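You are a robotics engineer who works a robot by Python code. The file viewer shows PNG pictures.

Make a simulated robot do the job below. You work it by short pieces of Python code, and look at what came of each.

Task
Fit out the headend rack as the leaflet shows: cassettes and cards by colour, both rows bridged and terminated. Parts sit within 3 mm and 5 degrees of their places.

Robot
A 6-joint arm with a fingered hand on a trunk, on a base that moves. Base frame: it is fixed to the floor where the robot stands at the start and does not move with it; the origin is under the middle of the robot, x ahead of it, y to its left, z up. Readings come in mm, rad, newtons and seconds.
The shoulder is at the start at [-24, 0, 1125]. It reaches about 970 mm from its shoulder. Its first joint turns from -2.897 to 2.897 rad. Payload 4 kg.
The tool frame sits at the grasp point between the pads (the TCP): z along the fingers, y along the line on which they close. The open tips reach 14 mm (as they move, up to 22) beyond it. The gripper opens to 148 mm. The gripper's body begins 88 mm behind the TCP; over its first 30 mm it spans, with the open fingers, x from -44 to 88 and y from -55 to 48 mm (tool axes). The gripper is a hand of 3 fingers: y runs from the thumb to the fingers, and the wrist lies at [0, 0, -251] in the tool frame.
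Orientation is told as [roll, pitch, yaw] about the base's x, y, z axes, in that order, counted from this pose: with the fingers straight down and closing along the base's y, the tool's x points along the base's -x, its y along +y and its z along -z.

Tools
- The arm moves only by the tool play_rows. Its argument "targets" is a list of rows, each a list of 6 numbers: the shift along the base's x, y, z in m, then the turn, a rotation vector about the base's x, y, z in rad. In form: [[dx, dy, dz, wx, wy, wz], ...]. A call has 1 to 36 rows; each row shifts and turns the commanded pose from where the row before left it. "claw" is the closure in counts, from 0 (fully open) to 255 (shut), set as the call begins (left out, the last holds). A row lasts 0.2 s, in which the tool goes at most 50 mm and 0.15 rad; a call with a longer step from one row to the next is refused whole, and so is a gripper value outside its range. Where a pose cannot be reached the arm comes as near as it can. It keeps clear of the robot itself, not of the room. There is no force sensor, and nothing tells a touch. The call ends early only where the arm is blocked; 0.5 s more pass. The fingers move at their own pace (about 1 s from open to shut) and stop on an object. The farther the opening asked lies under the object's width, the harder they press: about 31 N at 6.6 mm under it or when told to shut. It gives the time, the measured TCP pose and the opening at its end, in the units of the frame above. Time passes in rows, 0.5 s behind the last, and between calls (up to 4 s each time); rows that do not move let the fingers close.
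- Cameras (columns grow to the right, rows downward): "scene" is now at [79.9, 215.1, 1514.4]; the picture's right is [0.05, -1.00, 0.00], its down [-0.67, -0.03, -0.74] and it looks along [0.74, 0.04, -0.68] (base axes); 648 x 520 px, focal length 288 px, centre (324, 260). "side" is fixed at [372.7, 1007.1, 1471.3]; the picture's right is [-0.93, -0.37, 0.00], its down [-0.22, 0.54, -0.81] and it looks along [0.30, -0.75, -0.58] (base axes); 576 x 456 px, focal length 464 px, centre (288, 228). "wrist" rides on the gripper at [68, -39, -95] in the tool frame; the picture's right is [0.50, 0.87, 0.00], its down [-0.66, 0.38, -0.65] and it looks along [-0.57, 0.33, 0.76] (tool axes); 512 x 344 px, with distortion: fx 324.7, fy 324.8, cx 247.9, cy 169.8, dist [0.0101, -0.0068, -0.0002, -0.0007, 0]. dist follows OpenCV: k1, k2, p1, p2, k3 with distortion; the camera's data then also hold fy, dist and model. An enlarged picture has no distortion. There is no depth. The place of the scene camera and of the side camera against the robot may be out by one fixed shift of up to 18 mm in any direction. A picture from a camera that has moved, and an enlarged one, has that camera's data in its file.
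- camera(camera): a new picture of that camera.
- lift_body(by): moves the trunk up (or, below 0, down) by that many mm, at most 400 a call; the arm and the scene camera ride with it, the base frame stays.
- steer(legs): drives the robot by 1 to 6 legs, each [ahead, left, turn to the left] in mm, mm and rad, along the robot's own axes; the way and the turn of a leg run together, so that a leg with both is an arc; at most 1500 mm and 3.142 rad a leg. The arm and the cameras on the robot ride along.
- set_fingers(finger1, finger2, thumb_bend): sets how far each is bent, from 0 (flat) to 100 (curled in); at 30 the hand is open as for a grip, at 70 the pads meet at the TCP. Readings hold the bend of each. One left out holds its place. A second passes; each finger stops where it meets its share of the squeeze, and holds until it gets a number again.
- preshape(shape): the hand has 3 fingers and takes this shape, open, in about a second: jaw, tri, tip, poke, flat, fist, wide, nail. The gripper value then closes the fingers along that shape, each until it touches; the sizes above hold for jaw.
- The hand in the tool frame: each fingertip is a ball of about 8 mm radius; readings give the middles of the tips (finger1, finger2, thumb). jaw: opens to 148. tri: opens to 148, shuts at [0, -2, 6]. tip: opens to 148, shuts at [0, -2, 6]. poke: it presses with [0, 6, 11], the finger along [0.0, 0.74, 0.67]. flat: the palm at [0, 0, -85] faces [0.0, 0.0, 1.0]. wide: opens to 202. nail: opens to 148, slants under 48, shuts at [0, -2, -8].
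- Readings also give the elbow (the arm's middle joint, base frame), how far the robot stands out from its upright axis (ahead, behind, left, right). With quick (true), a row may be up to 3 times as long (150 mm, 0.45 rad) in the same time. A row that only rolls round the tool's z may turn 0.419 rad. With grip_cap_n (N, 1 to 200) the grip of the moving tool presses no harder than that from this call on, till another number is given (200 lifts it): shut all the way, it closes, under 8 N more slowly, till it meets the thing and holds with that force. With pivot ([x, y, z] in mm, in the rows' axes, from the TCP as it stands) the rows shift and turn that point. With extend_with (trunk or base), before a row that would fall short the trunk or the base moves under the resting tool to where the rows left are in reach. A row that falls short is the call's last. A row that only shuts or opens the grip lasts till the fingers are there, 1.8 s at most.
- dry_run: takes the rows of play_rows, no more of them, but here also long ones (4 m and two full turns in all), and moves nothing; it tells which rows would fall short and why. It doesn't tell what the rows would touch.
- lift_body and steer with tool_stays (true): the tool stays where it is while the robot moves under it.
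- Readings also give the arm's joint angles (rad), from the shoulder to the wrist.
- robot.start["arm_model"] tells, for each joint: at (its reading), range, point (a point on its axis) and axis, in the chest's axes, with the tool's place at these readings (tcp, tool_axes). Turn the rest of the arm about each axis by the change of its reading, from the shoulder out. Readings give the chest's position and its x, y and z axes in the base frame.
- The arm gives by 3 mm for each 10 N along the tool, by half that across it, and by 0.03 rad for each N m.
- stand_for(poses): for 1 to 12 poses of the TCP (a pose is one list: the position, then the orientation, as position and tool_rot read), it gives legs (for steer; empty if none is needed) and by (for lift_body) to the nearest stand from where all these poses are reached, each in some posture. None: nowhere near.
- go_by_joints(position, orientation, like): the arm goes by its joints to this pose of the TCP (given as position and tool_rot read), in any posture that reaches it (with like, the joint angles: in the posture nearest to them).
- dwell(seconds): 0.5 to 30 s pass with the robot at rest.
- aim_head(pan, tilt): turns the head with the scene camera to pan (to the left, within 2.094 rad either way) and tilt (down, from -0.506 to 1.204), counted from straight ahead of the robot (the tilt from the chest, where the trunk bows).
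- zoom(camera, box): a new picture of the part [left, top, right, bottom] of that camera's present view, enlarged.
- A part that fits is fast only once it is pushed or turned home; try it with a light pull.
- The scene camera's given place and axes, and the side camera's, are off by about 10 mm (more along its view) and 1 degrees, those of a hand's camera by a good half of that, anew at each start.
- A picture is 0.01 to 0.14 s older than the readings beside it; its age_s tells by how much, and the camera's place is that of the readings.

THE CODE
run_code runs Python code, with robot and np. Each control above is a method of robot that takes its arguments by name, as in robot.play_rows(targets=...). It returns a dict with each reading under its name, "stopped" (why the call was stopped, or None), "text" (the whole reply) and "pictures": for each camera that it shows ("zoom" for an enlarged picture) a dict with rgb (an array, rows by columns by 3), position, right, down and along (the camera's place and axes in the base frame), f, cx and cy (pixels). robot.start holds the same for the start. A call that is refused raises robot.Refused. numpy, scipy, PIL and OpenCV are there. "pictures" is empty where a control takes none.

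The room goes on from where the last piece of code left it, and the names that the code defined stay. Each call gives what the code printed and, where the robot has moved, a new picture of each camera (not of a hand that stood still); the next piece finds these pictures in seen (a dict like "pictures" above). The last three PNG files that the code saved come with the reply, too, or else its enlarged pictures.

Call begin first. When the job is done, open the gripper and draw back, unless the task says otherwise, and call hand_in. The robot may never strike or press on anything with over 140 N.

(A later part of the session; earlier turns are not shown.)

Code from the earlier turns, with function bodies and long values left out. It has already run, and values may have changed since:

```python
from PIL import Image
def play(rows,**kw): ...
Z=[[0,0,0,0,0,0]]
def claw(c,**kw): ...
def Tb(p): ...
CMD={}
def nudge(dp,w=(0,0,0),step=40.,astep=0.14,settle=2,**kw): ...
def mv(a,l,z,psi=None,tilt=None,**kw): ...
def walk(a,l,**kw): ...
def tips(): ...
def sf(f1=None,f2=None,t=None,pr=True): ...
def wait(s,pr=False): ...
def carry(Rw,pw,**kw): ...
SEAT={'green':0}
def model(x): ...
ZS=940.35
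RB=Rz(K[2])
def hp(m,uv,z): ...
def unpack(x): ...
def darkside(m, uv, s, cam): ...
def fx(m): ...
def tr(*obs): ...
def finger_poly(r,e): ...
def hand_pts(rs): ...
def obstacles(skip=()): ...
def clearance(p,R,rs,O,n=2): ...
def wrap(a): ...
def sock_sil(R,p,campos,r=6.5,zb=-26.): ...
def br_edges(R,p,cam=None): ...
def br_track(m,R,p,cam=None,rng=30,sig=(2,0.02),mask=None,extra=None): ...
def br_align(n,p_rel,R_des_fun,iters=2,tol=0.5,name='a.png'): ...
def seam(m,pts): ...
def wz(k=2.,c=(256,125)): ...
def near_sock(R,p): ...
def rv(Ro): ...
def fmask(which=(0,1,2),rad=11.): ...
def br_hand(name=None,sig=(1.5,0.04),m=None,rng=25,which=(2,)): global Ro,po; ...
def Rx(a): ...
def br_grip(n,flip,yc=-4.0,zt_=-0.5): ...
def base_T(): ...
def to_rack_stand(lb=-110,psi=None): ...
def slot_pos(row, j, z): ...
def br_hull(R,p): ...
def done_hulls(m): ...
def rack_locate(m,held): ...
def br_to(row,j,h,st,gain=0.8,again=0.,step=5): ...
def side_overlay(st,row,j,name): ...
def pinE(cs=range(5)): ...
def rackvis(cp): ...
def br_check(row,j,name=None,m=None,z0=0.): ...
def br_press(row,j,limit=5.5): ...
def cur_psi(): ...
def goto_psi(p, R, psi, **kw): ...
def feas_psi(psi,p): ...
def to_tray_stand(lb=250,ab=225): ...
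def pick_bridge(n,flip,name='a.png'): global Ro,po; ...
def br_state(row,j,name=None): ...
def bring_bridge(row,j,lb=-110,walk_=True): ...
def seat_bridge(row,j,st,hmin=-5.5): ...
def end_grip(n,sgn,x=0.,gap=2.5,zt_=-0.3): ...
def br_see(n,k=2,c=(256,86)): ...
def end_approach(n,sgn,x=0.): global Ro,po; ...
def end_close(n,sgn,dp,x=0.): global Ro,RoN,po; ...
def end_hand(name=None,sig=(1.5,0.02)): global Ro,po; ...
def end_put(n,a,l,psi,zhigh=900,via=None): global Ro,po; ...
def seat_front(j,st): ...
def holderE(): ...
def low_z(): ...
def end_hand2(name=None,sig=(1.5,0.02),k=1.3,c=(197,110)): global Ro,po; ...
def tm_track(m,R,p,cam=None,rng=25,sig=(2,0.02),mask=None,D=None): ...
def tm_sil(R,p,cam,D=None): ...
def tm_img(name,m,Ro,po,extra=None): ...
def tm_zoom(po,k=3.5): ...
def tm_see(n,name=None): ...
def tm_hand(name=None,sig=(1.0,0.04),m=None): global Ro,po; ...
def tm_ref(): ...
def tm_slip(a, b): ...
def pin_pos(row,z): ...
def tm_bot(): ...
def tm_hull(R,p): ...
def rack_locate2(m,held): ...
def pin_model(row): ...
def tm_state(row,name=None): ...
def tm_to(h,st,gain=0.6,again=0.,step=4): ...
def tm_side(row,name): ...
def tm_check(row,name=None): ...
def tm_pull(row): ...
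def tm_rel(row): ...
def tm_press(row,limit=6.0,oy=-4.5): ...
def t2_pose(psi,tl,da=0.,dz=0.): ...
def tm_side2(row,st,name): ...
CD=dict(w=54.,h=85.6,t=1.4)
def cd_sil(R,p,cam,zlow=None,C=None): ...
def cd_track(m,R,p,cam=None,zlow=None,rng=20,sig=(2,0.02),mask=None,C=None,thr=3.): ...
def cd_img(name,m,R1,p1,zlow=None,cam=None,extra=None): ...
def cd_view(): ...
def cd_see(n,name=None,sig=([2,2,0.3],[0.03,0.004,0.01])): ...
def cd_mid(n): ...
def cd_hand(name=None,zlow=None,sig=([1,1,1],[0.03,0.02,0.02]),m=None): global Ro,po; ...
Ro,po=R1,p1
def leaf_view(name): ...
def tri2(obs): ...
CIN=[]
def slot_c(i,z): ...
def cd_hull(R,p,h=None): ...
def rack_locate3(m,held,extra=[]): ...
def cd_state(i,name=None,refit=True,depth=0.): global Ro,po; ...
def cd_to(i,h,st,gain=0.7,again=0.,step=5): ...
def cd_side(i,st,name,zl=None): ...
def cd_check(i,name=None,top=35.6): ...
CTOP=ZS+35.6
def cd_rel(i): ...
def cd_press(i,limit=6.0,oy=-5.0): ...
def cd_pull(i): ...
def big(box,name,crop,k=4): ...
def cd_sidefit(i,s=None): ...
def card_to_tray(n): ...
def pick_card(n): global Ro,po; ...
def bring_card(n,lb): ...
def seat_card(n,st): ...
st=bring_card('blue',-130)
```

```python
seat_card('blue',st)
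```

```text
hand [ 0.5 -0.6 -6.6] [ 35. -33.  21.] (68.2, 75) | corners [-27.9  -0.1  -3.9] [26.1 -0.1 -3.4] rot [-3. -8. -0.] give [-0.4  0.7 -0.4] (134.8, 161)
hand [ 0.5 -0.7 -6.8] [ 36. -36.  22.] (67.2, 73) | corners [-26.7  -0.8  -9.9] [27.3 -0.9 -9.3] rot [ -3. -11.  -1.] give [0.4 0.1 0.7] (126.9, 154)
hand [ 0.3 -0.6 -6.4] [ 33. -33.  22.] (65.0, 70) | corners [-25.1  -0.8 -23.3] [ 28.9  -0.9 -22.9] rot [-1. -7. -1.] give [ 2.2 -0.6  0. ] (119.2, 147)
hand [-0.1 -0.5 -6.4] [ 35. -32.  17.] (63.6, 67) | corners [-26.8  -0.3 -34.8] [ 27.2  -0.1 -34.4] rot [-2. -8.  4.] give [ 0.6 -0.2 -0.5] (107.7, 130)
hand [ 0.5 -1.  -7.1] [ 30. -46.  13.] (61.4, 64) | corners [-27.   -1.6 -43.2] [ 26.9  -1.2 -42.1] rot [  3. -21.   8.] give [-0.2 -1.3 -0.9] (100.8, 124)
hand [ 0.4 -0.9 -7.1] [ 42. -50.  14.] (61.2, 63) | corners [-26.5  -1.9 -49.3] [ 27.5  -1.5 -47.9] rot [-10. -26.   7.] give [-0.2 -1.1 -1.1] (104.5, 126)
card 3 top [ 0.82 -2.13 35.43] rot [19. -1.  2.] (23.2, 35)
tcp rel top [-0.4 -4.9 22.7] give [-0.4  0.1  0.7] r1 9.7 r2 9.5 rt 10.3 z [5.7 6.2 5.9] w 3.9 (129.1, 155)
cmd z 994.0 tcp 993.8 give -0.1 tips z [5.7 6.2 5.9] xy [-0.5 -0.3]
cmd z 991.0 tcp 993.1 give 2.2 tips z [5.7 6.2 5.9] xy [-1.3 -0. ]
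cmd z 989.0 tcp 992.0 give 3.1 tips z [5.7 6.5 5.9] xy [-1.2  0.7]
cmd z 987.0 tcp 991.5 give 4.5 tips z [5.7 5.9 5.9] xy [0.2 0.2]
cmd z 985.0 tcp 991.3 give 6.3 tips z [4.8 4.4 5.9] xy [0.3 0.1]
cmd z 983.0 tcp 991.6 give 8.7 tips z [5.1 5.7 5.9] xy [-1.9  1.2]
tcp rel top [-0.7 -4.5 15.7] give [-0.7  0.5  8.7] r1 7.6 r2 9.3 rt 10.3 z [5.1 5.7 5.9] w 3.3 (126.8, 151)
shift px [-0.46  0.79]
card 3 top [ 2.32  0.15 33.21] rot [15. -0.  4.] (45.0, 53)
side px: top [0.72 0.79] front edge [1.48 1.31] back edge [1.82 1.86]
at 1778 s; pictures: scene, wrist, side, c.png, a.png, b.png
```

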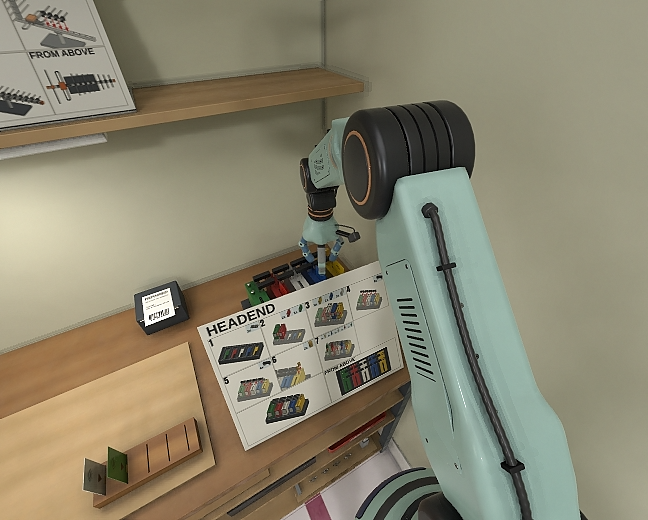

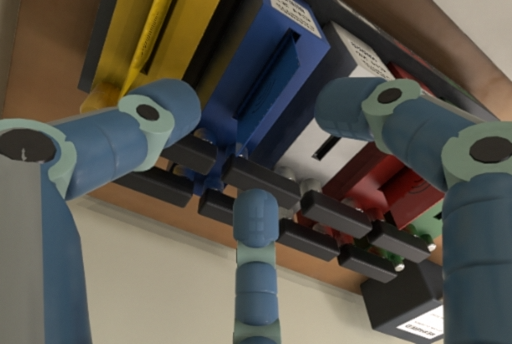

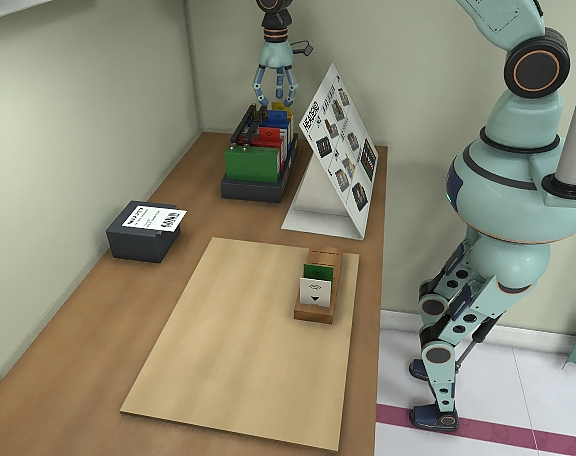

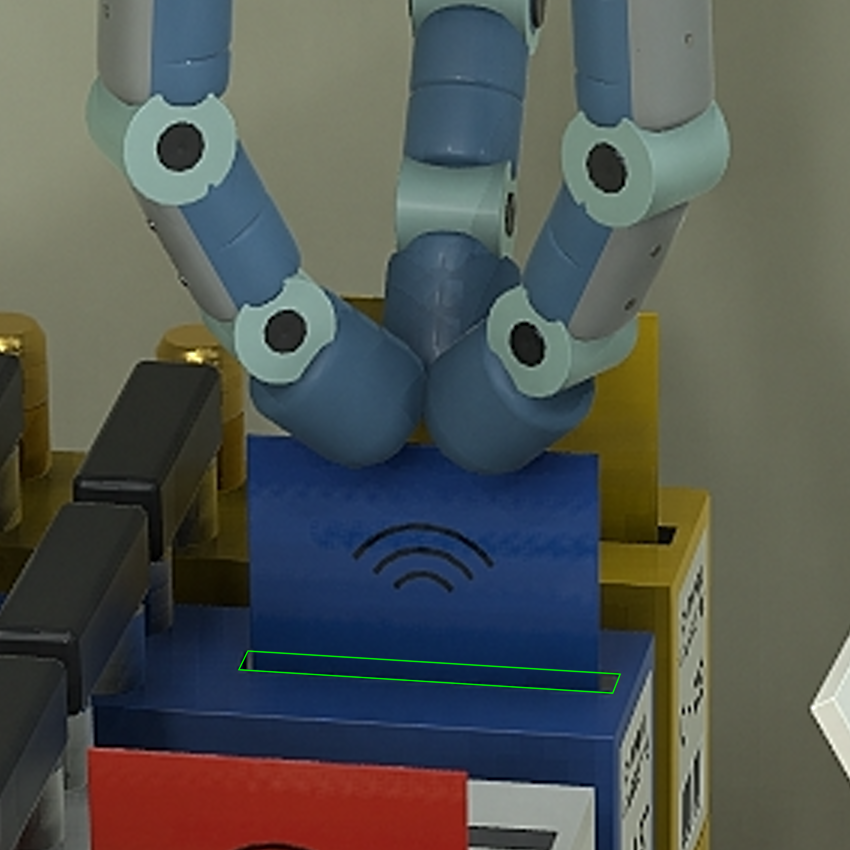

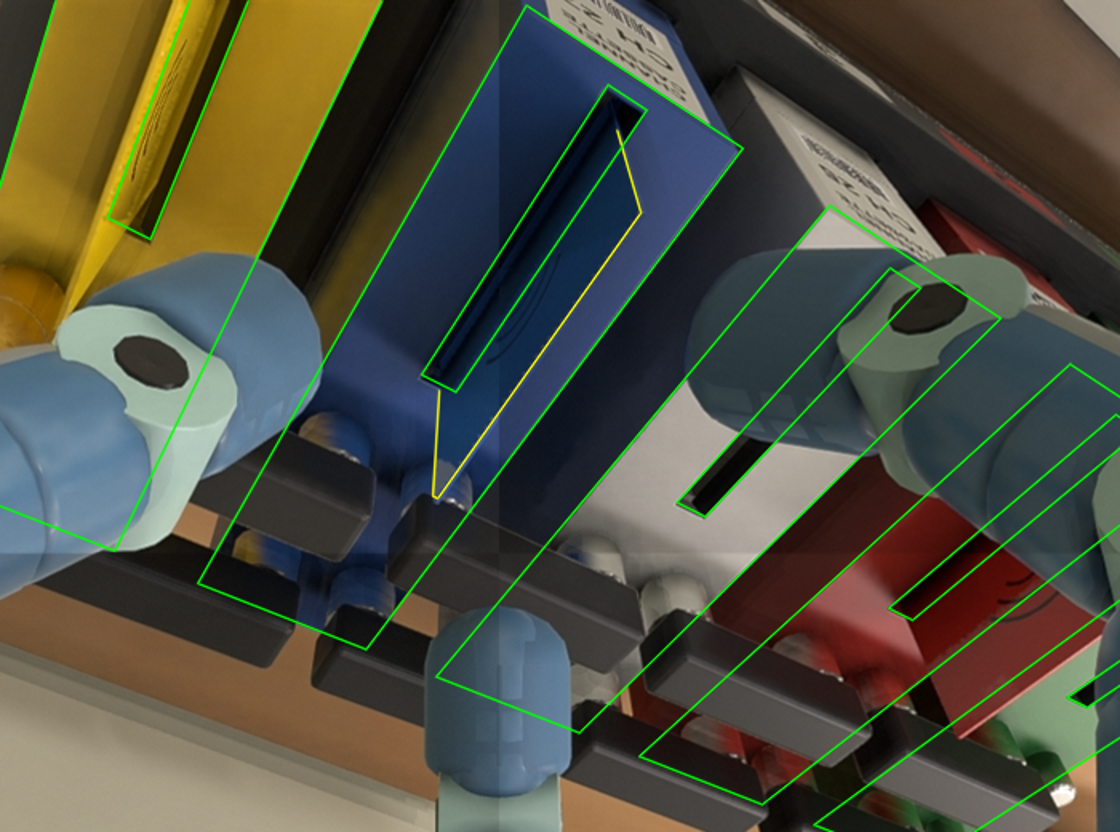

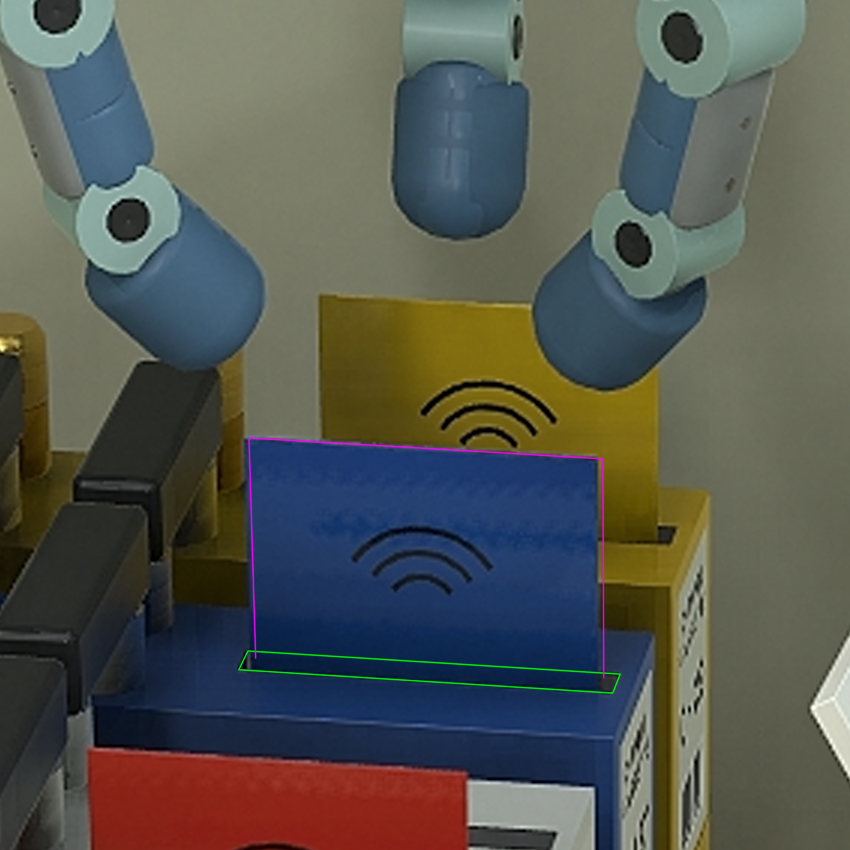

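```python
card_to_tray('green'); pick_card('green'); Image.open('a.png').save('c.png')
st=bring_card('green',-90)
```

```text
base [145.315 254.614] 0.176 t 1788.2
green T [622.9 289.4 914.9] rot [-58.   1.   4.] in tool [-0.88  1.64 32.63] (57.2, 66)
green T [623.  289.5 914.5] rot [-58.   1.   3.] in tool [-1.01  1.74 32.95] (60.3, 65)
green T [623.6 289.3 914.9] rot [-58.  -2.   1.] in tool [-0.54 -4.69 13.61] (55.1, 62)
green T [622.9 289.7 915.4] rot [-55.  -2.   4.] in tool [ 0.29 -2.21 -6.51] (58.8, 63)
slot rel tcp [-0.1 -6.3  7.1]
green T [623.  285.9 915.4] rot [-12.  -3.   5.] in tool [ 0.4  -1.98 -6.52] (49.1, 50)
sf None None 71.5 [[9.7, 5.1, 5.6], [-9.3, 5.7, 5.7], [-0.3, -7.6, 5.1]] [68.0, 68.0, 71.0] 2.0
in hand [ 0.26 -0.5  -6.52] [20.  3. 14.] bottom [ 0.5 -2.2 79.1] (67.5, 70) [[9.7, 5.1, 5.6], [-9.7, 5.3, 5.0], [0.3, -8.0, 4.8]]
in hand [ 0.42 -0.66 -6.53] [11. -2. 18.] bottom [ 0.2 -1.6 79.1] (68.9, 72) [[9.7, 5.1, 5.6], [-9.7, 5.3, 5.0], [0.3, -8.0, 4.8]]
in hand [ 0.53 -0.52 -7.09] [43. 13. 17.] bottom [ 1.7 -4.2 78.4] (108.7, 112) [[9.7, 5.1, 5.6], [-9.7, 5.3, 5.0], [0.3, -8.0, 4.8]]
in hand [ 0.48 -0.41 -5.66] [39.  5. 22.] bottom [ 0.9 -3.7 79.9] (106.0, 111) [[9.7, 5.1, 5.6], [-9.7, 5.3, 5.0], [0.3, -8.0, 4.8]]
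base [241.701 -90.911] 0.177 t 1821.3
in hand [ 0.83 -0.45 -7.36] [47.  7. 23.] bottom [ 1.5 -4.5 78.1] (108.7, 112) [[9.7, 5.1, 5.6], [-9.7, 5.3, 5.0], [0.3, -8.0, 4.8]]
hand [ 0.8 -0.4 -7.5] [54.  7. 23.] (107.9, 112) | corners [-26.4  -1.2  19. ] [27.6 -1.3 19. ] rot [-14.   0.  -1.] give [ 0.6 -0.2 -1.1] (70.8, 77)
hand [ 0.7 -0.3 -7.3] [54.  5. 25.] (106.3, 112) | corners [-26.8  -0.6   7.8] [27.2 -0.8  7.7] rot [-2.  2. -4.] give [ 0.7 -0.9 -0.2] (74.2, 86)
at 1831 s; pictures: scene, wrist, side, c.png, a.png, b.png
```

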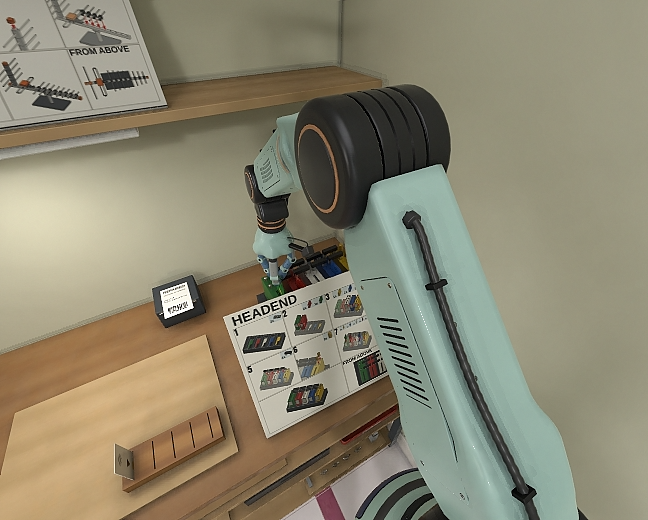

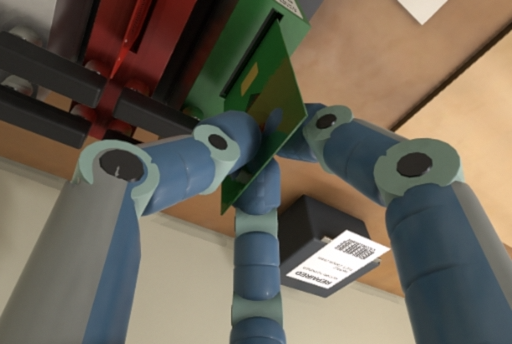

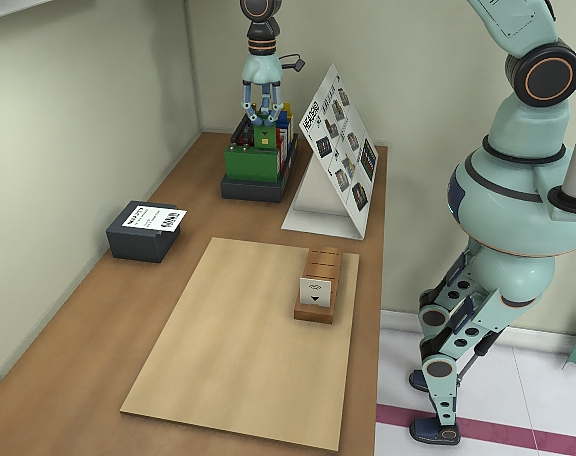

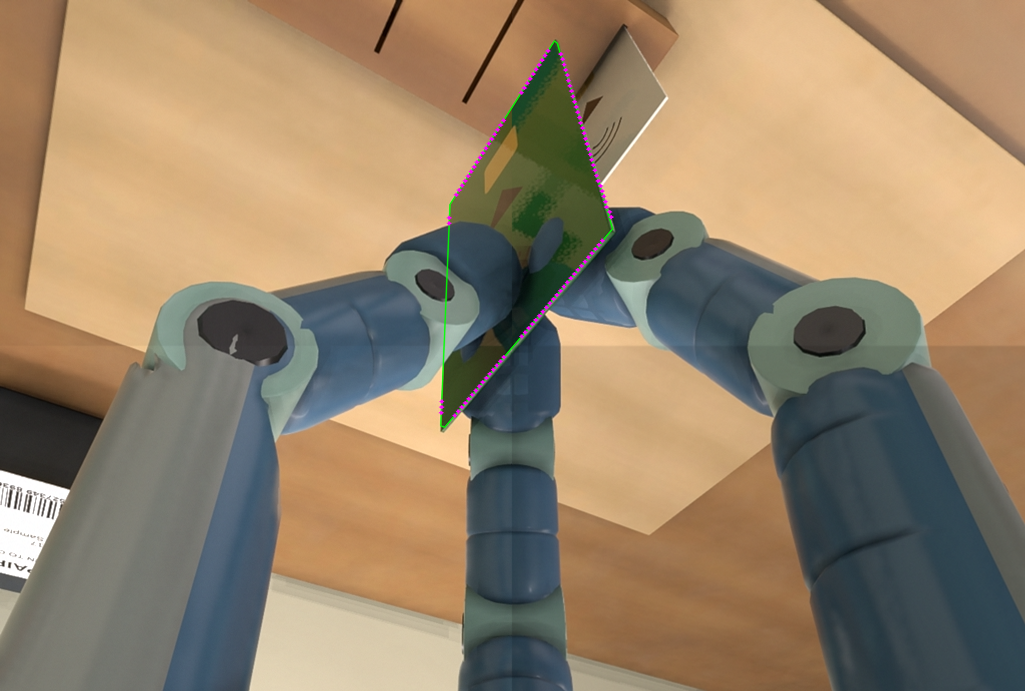

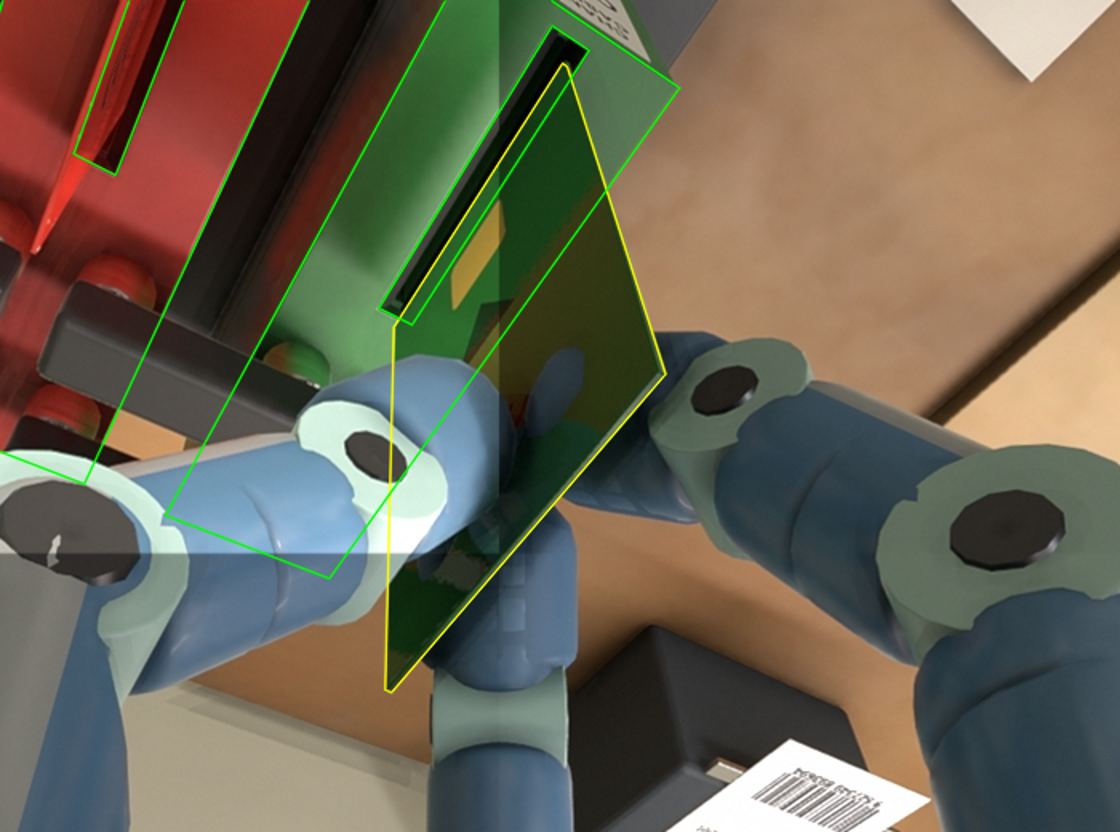

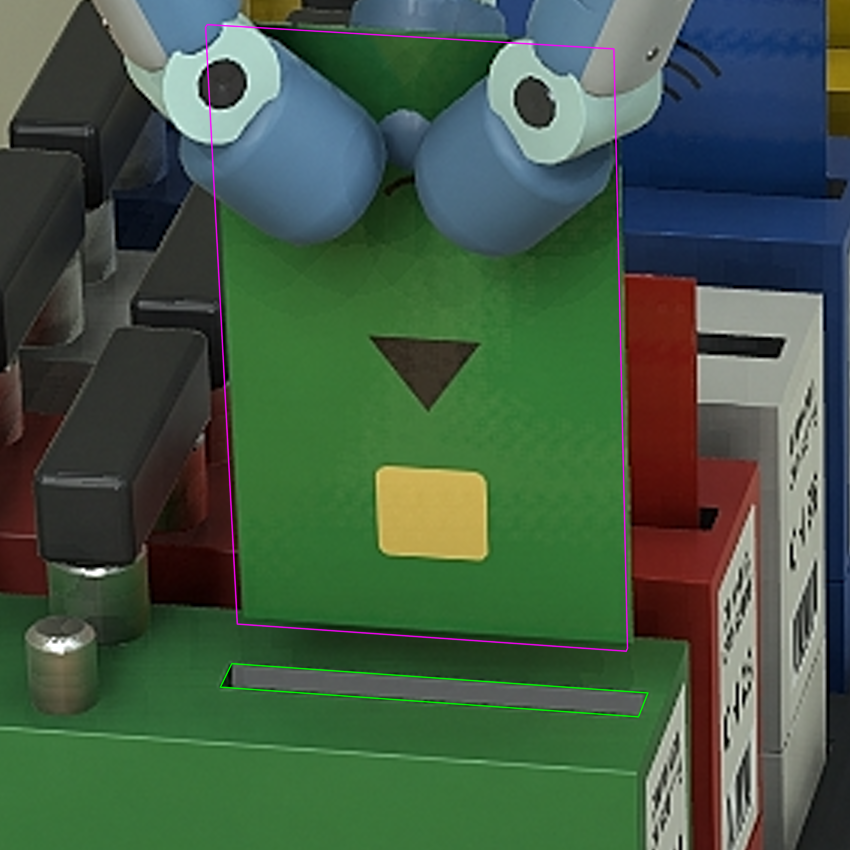

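```python
seat_card('green',st)
```

```text
hand [ 0.7 -0.3 -7.2] [51.  1. 27.] (75.1, 77) | corners [-27.    1.   -4.3] [27.   0.7 -4.1] rot [ 3. -3. -5.] give [ 0.1 -0.  -0.3] (79.7, 94)
hand [ 0.7 -0.2 -7.2] [53. -2. 27.] (70.9, 73) | corners [-25.8   0.5 -11.3] [ 28.2   0.2 -10.9] rot [-0. -6. -6.] give [ 1.1 -0.1 -0.4] (86.7, 103)
hand [ 0.8 -0.2 -7.2] [55. -6. 27.] (67.2, 70) | corners [-26.6  -0.3 -23.3] [ 27.4  -0.6 -22.7] rot [ -3. -10.  -6.] give [ 0.4 -0.4 -1.4] (90.8, 109)
hand [ 0.7 -0.2 -7.1] [56. -7. 27.] (63.8, 67) | corners [-25.6  -0.2 -34.2] [ 28.4  -0.6 -33.7] rot [-2. -9. -6.] give [ 1.5 -0.6 -1.3] (91.6, 119)
hand [ 0.7 -0.2 -7.3] [ 58. -14.  20.] (61.2, 64) | corners [-26.7  -0.5 -42. ] [ 27.3  -0.3 -41.1] rot [ -5. -17.   4.] give [ 0.1 -0.5 -0.1] (102.4, 125)
hand [ 0.4 -0.2 -7. ] [46. -4. 22.] (58.5, 62) | corners [-26.3   0.1 -49.1] [ 27.7   0.1 -48.8] rot [ 6. -6.  1.] give [ 1.2 -1.1 -0.2] (93.3, 117)
card 0 top [-0.09  1.31 42.28] rot [ 7. -1.  0.] (35.2, 51)
tcp rel top [ 0.7 -6.5 21.9] give [ 0.7 -1.5 -0.1] r1 9.8 r2 8.6 rt 9.1 z [6.  6.2 6.2] w 2.9 (102.8, 122)
tcp rel top [ 0.2 -4.3 21.9] give [ 0.7 -0.3 -0.1] r1 9.8 r2 8.6 rt 9.1 z [6.  6.2 6.2] w 2.9 (102.6, 122)
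cmd z 994.0 tcp 993.2 give -0.8 tips z [6.  6.2 6.2] xy [ 0.3 -0.3]
cmd z 991.0 tcp 992.7 give 1.8 tips z [6.  6.2 6.2] xy [ 0.  -0.6]
cmd z 989.0 tcp 992.7 give 3.7 tips z [6.  5.8 6.2] xy [ 1.8 -0.3]
cmd z 987.0 tcp 992.5 give 5.6 tips z [6.  6.9 6.2] xy [ 1.9 -0.2]
tcp rel top [ 1.7 -4.7 16.3] give [ 2.2 -0.7  5.3] r1 9.8 r2 8.4 rt 9.1 z [6.  6.9 6.2] w 2.4 (103.4, 121)
shift px [-0.1  -0.02]
card 0 top [ 0.74 -1.45 33.33] rot [ 38. -10.   3.] (48.6, 53)
side px: top [2.75 2.86] front edge [-0.07 -0.33] back edge [0.28 0.34]
at 1858 s; pictures: scene, wrist, side, c.png, a.png, b.png
```

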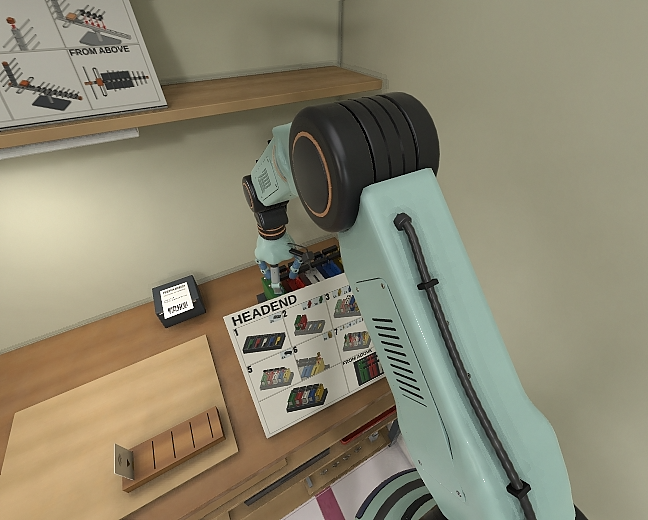

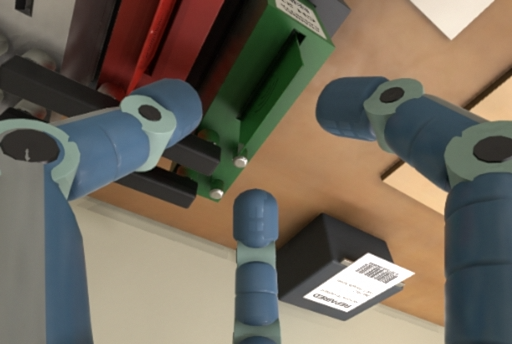

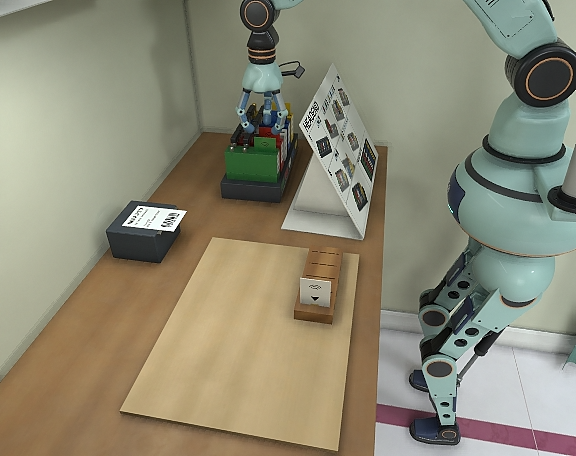

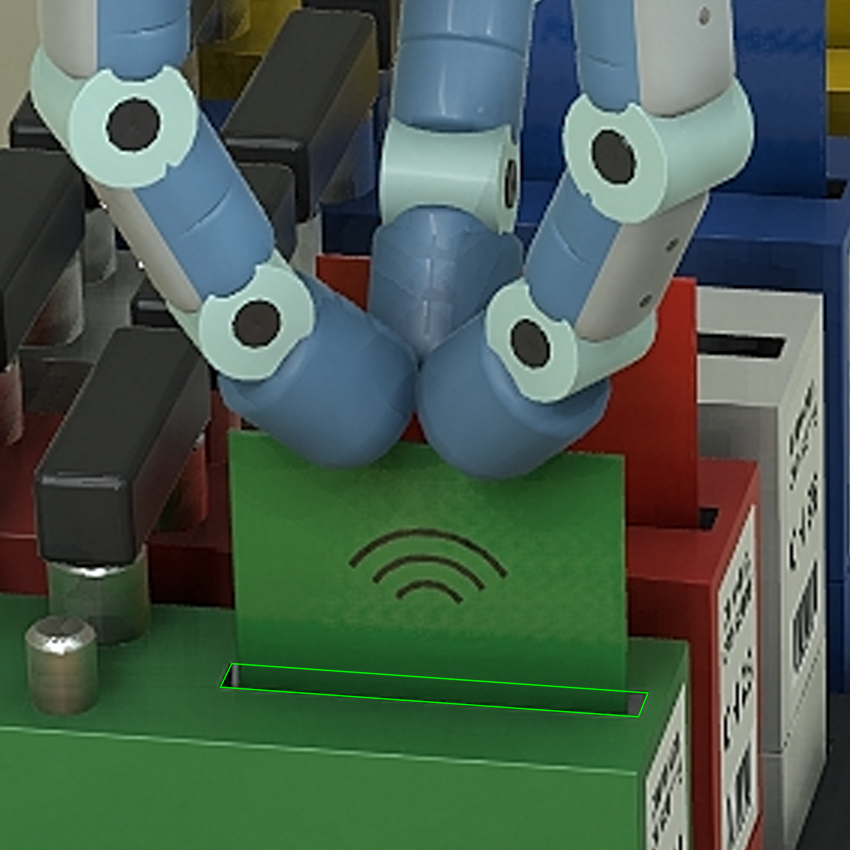

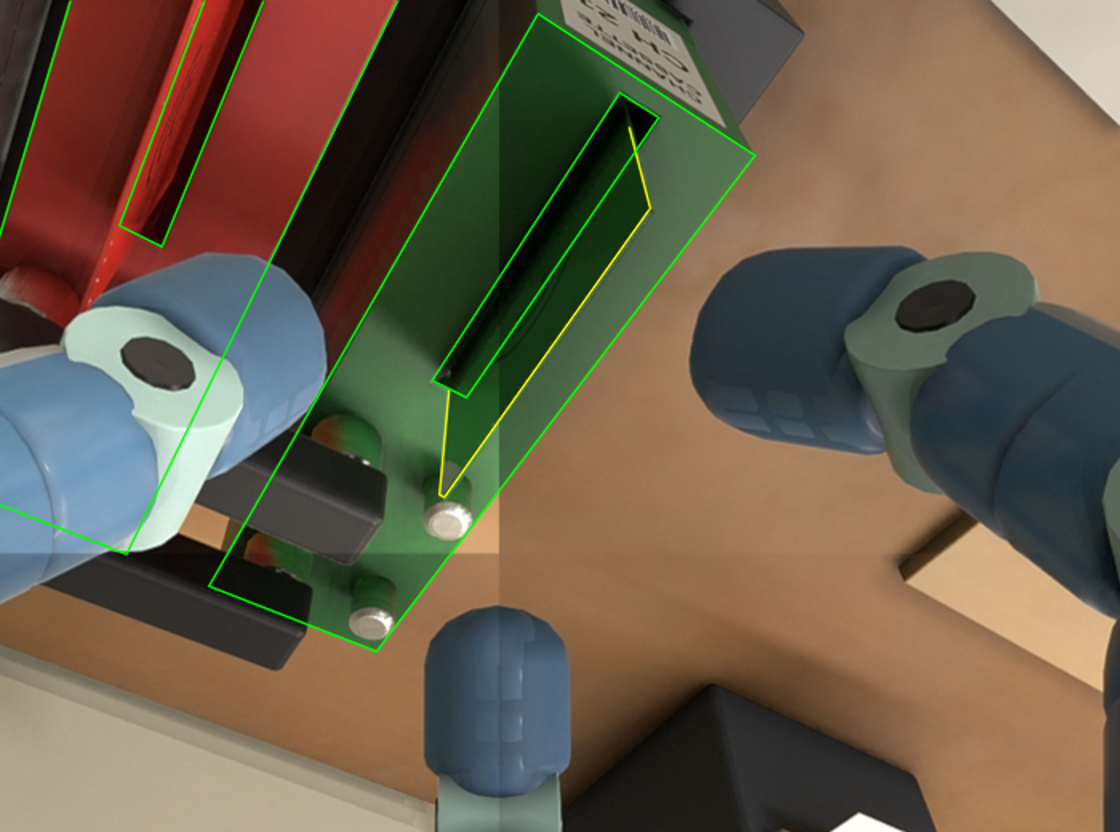

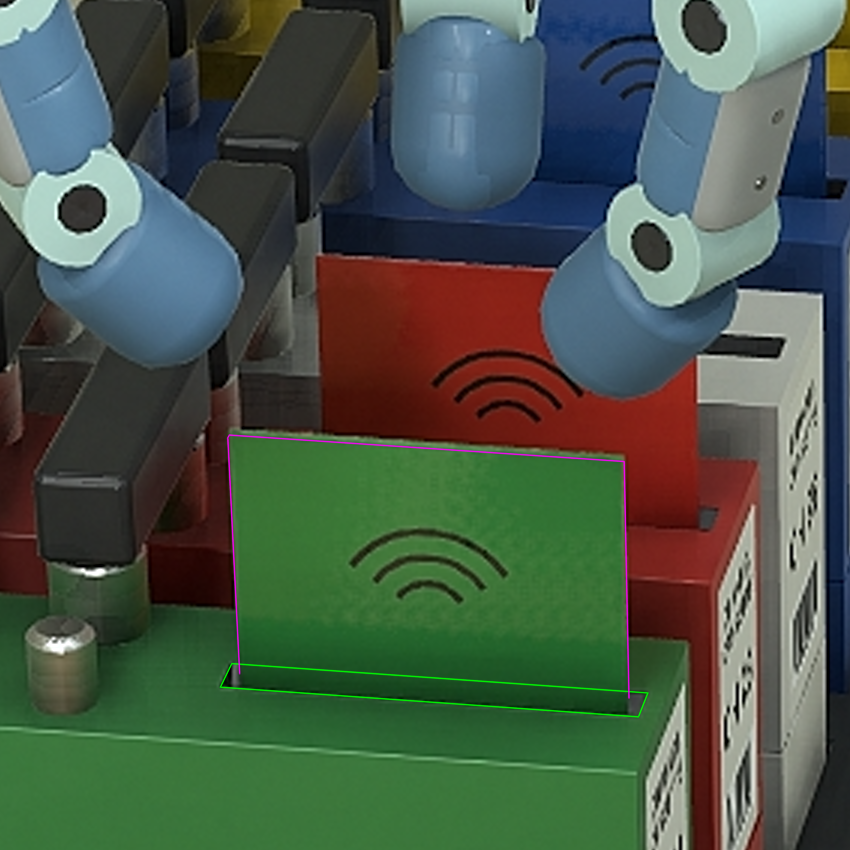

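```python
card_to_tray('white'); pick_card('white'); Image.open('a.png').save('c.png')
st=bring_card('white',-115)
```

```text
base [152.981 256.435] 0.174 t 1866.8
white T [622.1 326.7 914.9] rot [-56.  -1.   6.] in tool [ 1.46 -0.27 32.84] (60.3, 63)
white T [622.2 326.8 914.5] rot [-58.   0.   6.] in tool [ 1.35 -0.14 33.24] (61.6, 64)
white T [621.8 327.  914.5] rot [-58.  -0.   5.] in tool [-0.57 -4.04 13.99] (59.0, 60)
white T [623.5 328.6 914.5] rot [-57.  -2.   2.] in tool [-1.28 -1.88 -5.59] (54.5, 60)
slot rel tcp [ 1.4 -6.2  7.1]
white T [623.9 324.  914.5] rot [-19.  -1.   9.] in tool [-0.6  -2.01 -6.24] (43.4, 50)
sf None None 71.5 [[9.5, 4.5, 6.2], [-9.9, 5.4, 6.1], [0.0, -8.8, 6.3]] [68.0, 68.0, 69.0] 1.5
in hand [-0.51 -1.94 -5.16] [ 26.  -2. -15.] bottom [-0.7 -4.2 80.4] (66.2, 68) [[9.8, 4.0, 6.2], [-10.9, 5.6, 4.9], [0.0, -8.8, 6.3]]
in hand [-0.52 -1.95 -5.18] [ 25.  -2. -15.] bottom [-0.7 -4.1 80.4] (68.1, 69) [[9.8, 4.0, 6.2], [-10.9, 5.6, 4.9], [0.0, -8.8, 6.3]]
in hand [-0.71 -1.78 -4.79] [ 20.  -8. -11.] bottom [-1.4 -3.5 80.8] (96.1, 103) [[9.8, 4.0, 6.2], [-10.9, 5.6, 4.9], [0.0, -8.8, 6.3]]
in hand [-0.75 -1.79 -4.75] [ 10. -14. -10.] bottom [-2.  -2.6 80.8] (96.8, 101) [[9.8, 4.0, 6.2], [-10.9, 5.6, 4.9], [0.0, -8.8, 6.3]]
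base [ 238.453 -110.447] 0.185 t 1899.5
in hand [-1.   -1.88 -4.56] [ -2. -16. -11.] bottom [-2.3 -1.7 81. ] (91.0, 98) [[9.8, 4.0, 6.2], [-10.9, 5.6, 4.9], [0.0, -8.8, 6.3]]
hand [-0.8 -2.3 -7. ] [ -3. -10. -12.] (90.3, 101) | corners [-26.3  -0.8  21.9] [27.7 -0.9 21.9] rot [-2. -0. -2.] give [ 0.9 -0.3 -0.6] (121.0, 146)
hand [-0.8 -2.3 -6.9] [ -5. -12. -11.] (101.2, 103) | corners [-28.6   0.9   8.3] [25.4  0.8  7.9] rot [ 4.  7. -1.] give [-0.3  0.3  0.6] (128.5, 151)
hand [-0.8 -2.3 -6.9] [ -5. -13. -11.] (101.8, 103) | corners [-23.3   0.7   5.6] [30.7  0.7  5.3] rot [4. 6. 1.] give [4.  0.7 1.1] (122.6, 148)
hand [-0.8 -2.3 -6.9] [ -6. -13. -11.] (101.6, 103) | corners [-28.3   0.3   4.2] [25.7  0.2  3.9] rot [ 5.  6. -1.] give [1.2 0.6 0.2] (127.2, 151)
hand [-0.8 -2.3 -6.9] [ -6. -13. -11.] (101.7, 103) | corners [-28.3   0.3   5.3] [25.7  0.2  4.9] rot [ 4.  6. -1.] give [0.4 0.8 0.3] (130.6, 152)
at 1913 s; pictures: scene, wrist, side, c.png, a.png, b.png
```

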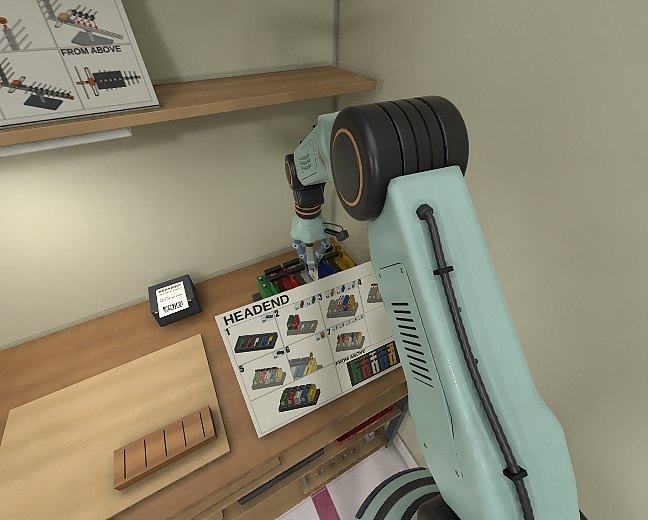

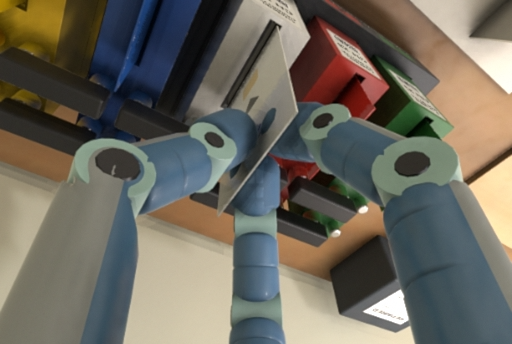

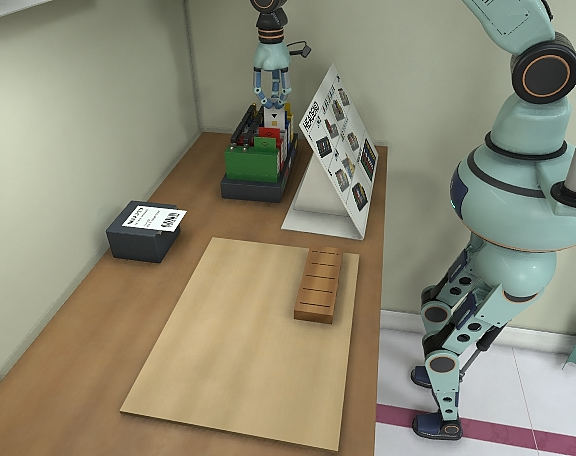

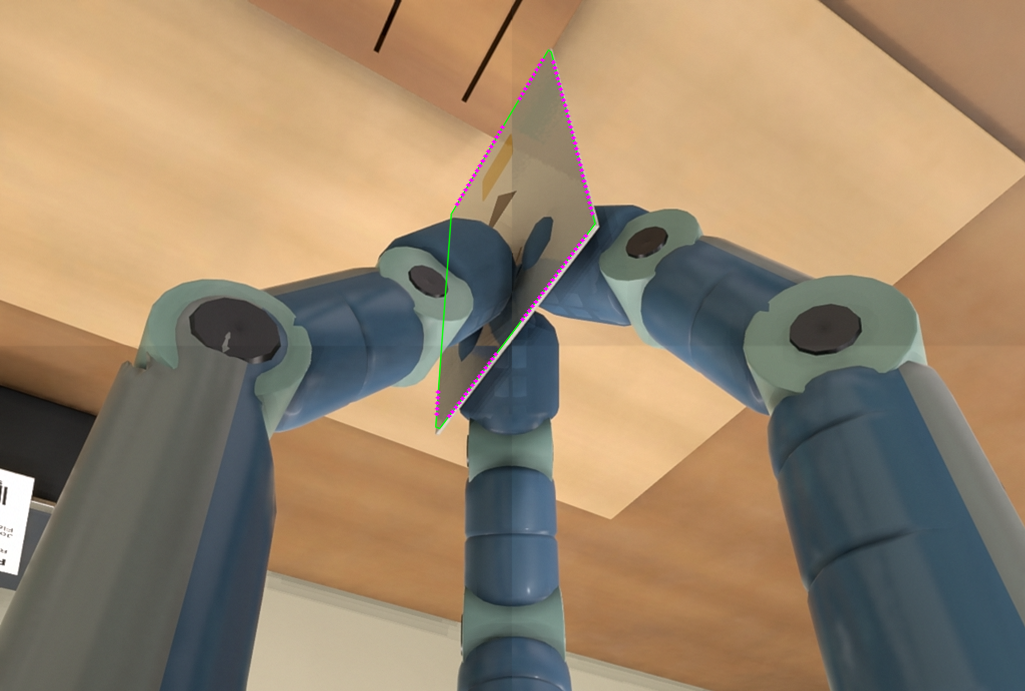

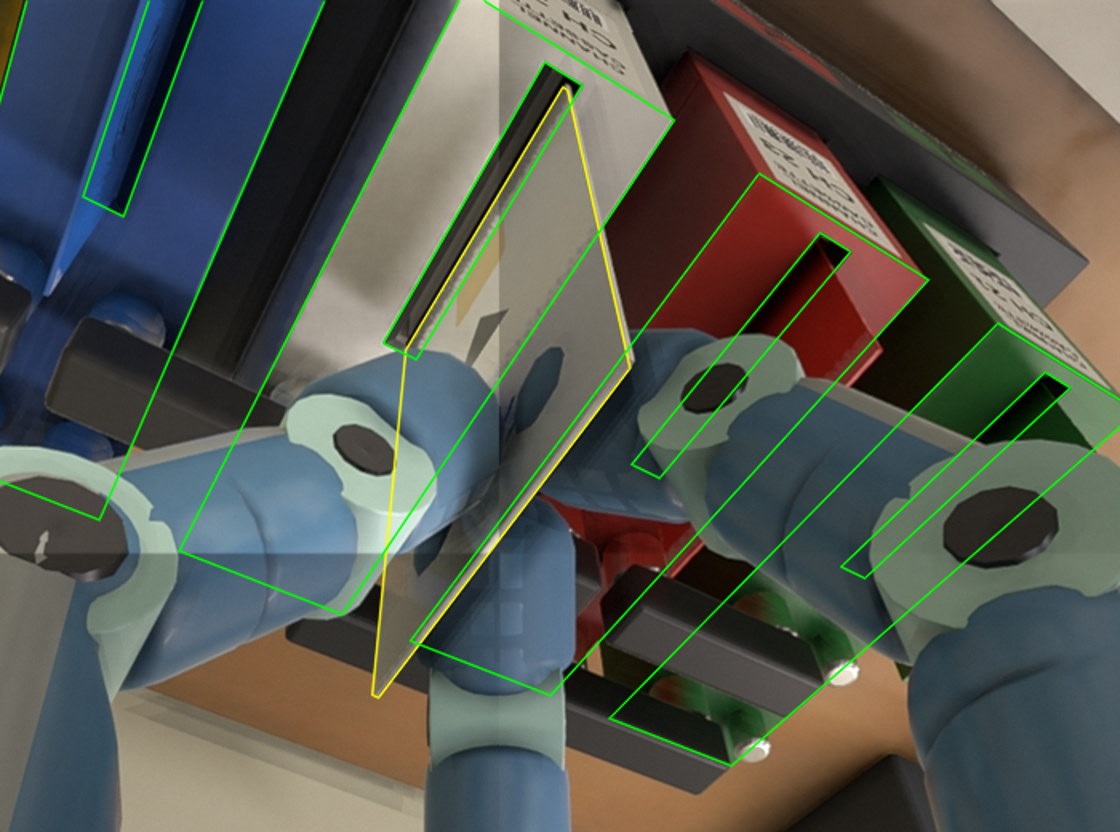

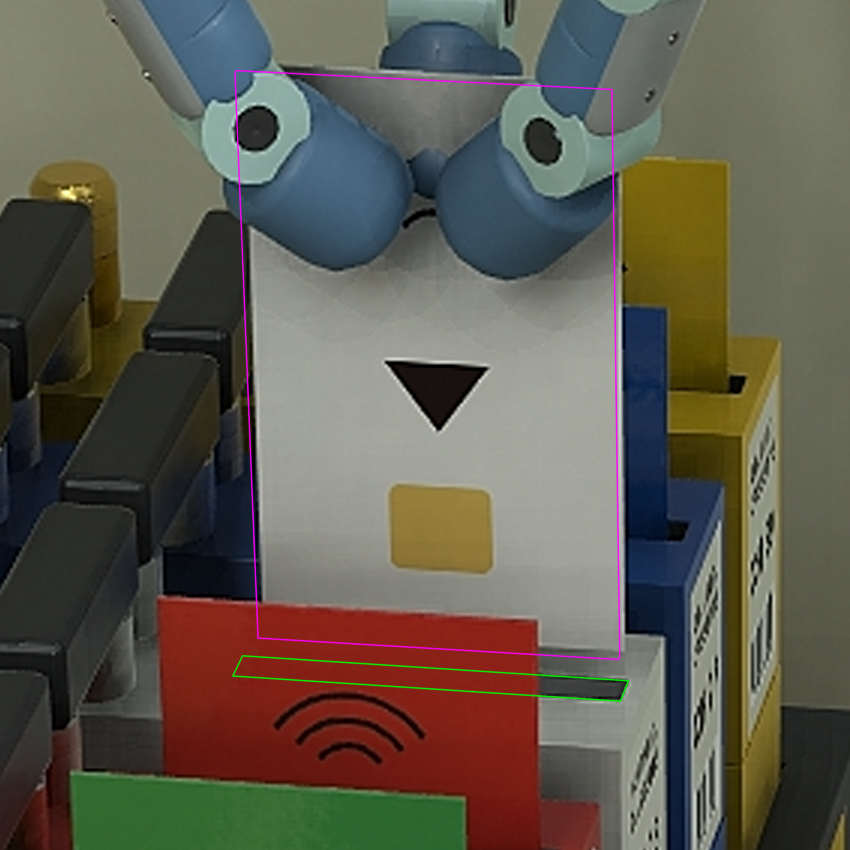

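```python
i=2
for k in range(5):
    e=st['e'].mean(0)[:2]+[-0.5,0]
    if abs(e[0])<0.8 and abs(e[1])<1.0: break
    nudge([0,0,4],step=4,settle=1); nudge(RB@np.r_[-e*0.5,-4+(5-st['e'][:,2].mean())],step=2,settle=3); st=cd_state(i)
e=st['e'].mean(0)[:2]+[-0.5,0]; print(e)
if abs(e[0])<1.0 and abs(e[1])<1.2: seat_card('white',st)
else: cd_side(i,st,'b.png')
```

```text
hand [-0.9 -2.3 -6.9] [ -7. -14. -10.] (98.5, 102) | corners [-23.6   0.1   4.1] [30.4  0.   4. ] rot [ 6.  2. -1.] give [ 3.9  0.5 -0.6] (129.6, 155)
hand [-0.8 -2.3 -7. ] [ -7. -14. -11.] (98.5, 102) | corners [-26.1  -0.2   6. ] [27.9 -0.3  5.7] rot [ 6.  5. -1.] give [3.1 0.3 0.2] (126.6, 151)
[ 0.412 -0.236]
hand [-0.5 -2.4 -7.2] [ -4. -21. -11.] (71.4, 72) | corners [-28.6  -0.1  -4.1] [25.4 -0.1 -4. ] rot [ 1. -2. -0.] give [ 0.6  1.  -0.1] (132.0, 156)
hand [-0.5 -1.4 -8.7] [  1. -23. -12.] (66.8, 72) | corners [-27.6  -0.5  -9. ] [26.4 -0.5 -8.7] rot [-3. -5.  1.] give [ 0.8 -0.2  0.6] (136.0, 155)
hand [-0.6 -1.4 -9.6] [-15. -30. -29.] (68.0, 70) | corners [-25.9   0.3 -21.9] [ 28.1   1.3 -21.3] rot [ 12. -10.  18.] give [ 1.8 -0.3  0.1] (121.3, 143)
stop
Traceback (most recent call last):
  File "code176", line 8, in <module>
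    if abs(e[0])<1.0 and abs(e[1])<1.2: seat_card('white',st)
                                        ~~~~~~~~~^^^^^^^^^^^^
  File "code169", line 18, in seat_card
    print('stop'); assert h<-45; break
                          ^^^^^
AssertionError
at 1924 s; pictures: scene, wrist, side, 4056_zoom.png, 4057_zoom.png, 4058_zoom.png
```

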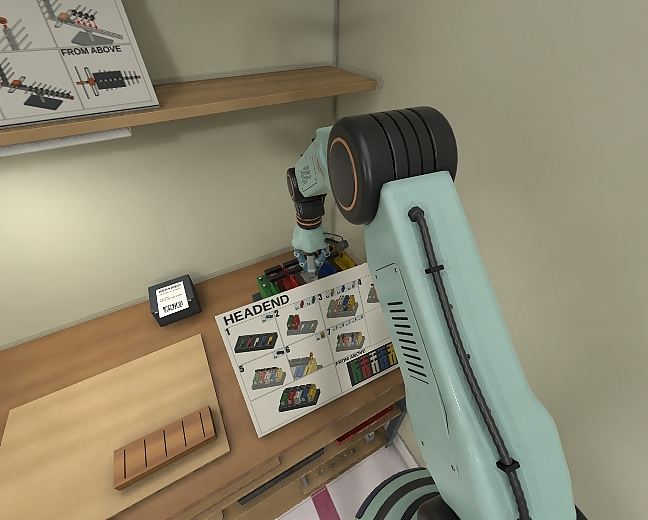

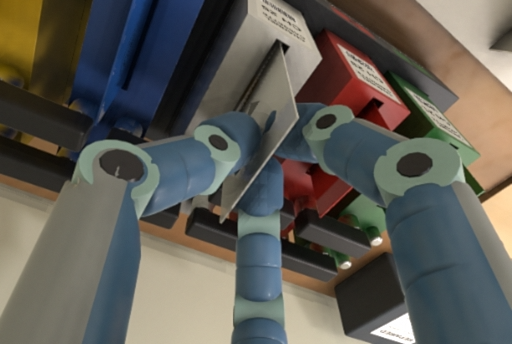

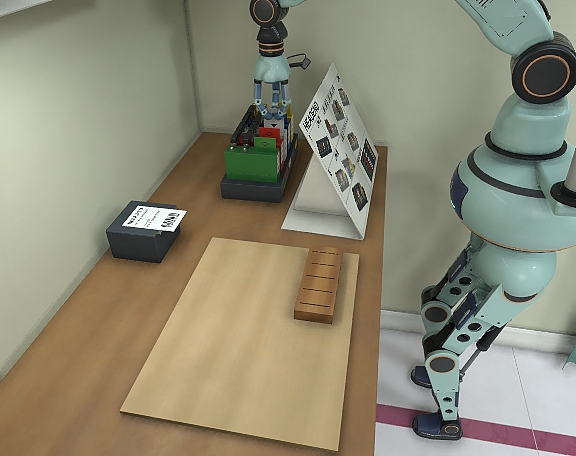

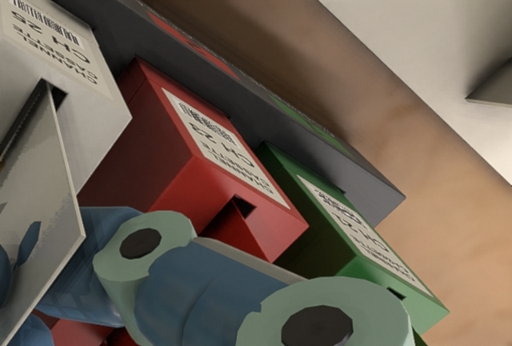

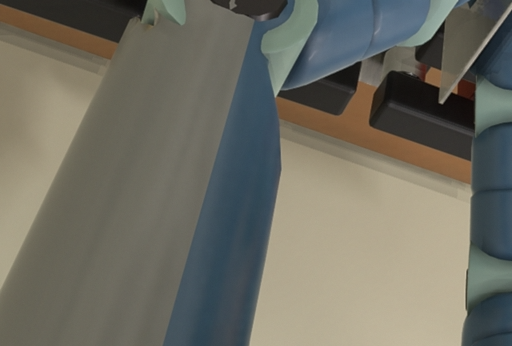

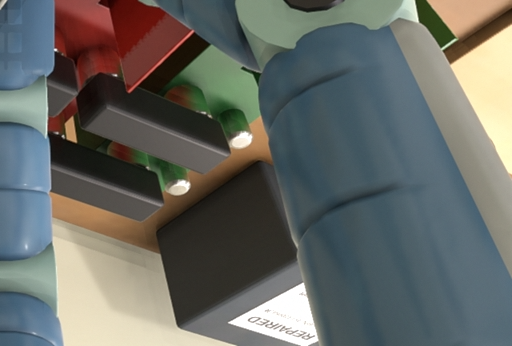

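```python
st=cd_state(i,'a.png',depth=22); cd_side(i,st,'b.png'); z0=po[2]; g0=st['give']; print(tips())
for h in (-27,-35,-43,-48.5):
    cd_to(i,h,st,gain=0.2,step=3); st=cd_state(i,'c.png',depth=-h)
    if po[2]<z0-2.0 or st['give']-g0>2.4: print('stop'); break
```

```text
hand [-0.5 -1.5 -9.7] [-14. -29. -29.] (67.7, 70) | corners [-26.    0.2 -21.8] [ 28.    1.2 -21.3] rot [11. -9. 18.] give [ 1.8 -0.3  0.1] (121.3, 143)
r1 11.8 r2 12.5 rt 6.6 z [5.6 5.8 5.8] w 1.2
hand [-0.5 -2.2 -9.2] [-19. -26. -27.] (67.6, 69) | corners [-27.1   0.1 -27.4] [ 26.9   0.9 -27.1] rot [16. -6. 16.] give [ 1.2 -0.1  0.2] (117.7, 142)
hand [-0.2 -2.3 -9.5] [-17. -30. -25.] (67.5, 68) | corners [-27.7  -0.3 -35.3] [ 26.3   0.5 -34.8] rot [ 16. -10.  14.] give [ 0.5 -0.2 -0.1] (112.4, 133)
hand [-0.3 -2.2 -9.4] [-14. -30. -27.] (65.8, 66) | corners [-27.4  -0.1 -43.2] [ 26.6   0.7 -42.6] rot [ 13. -11.  15.] give [ 0.6  0.1 -0. ] (112.5, 130)
hand [ 0.  -2.2 -9.9] [  0. -45. -34.] (64.3, 65) | corners [-27.2  -1.3 -48.4] [ 26.8  -0.1 -47. ] rot [ -2. -26.  23.] give [-0.3  0.5  0.2] (97.1, 114)
at 1931 s; pictures: scene, wrist, side, a.png, b.png, c.png
```

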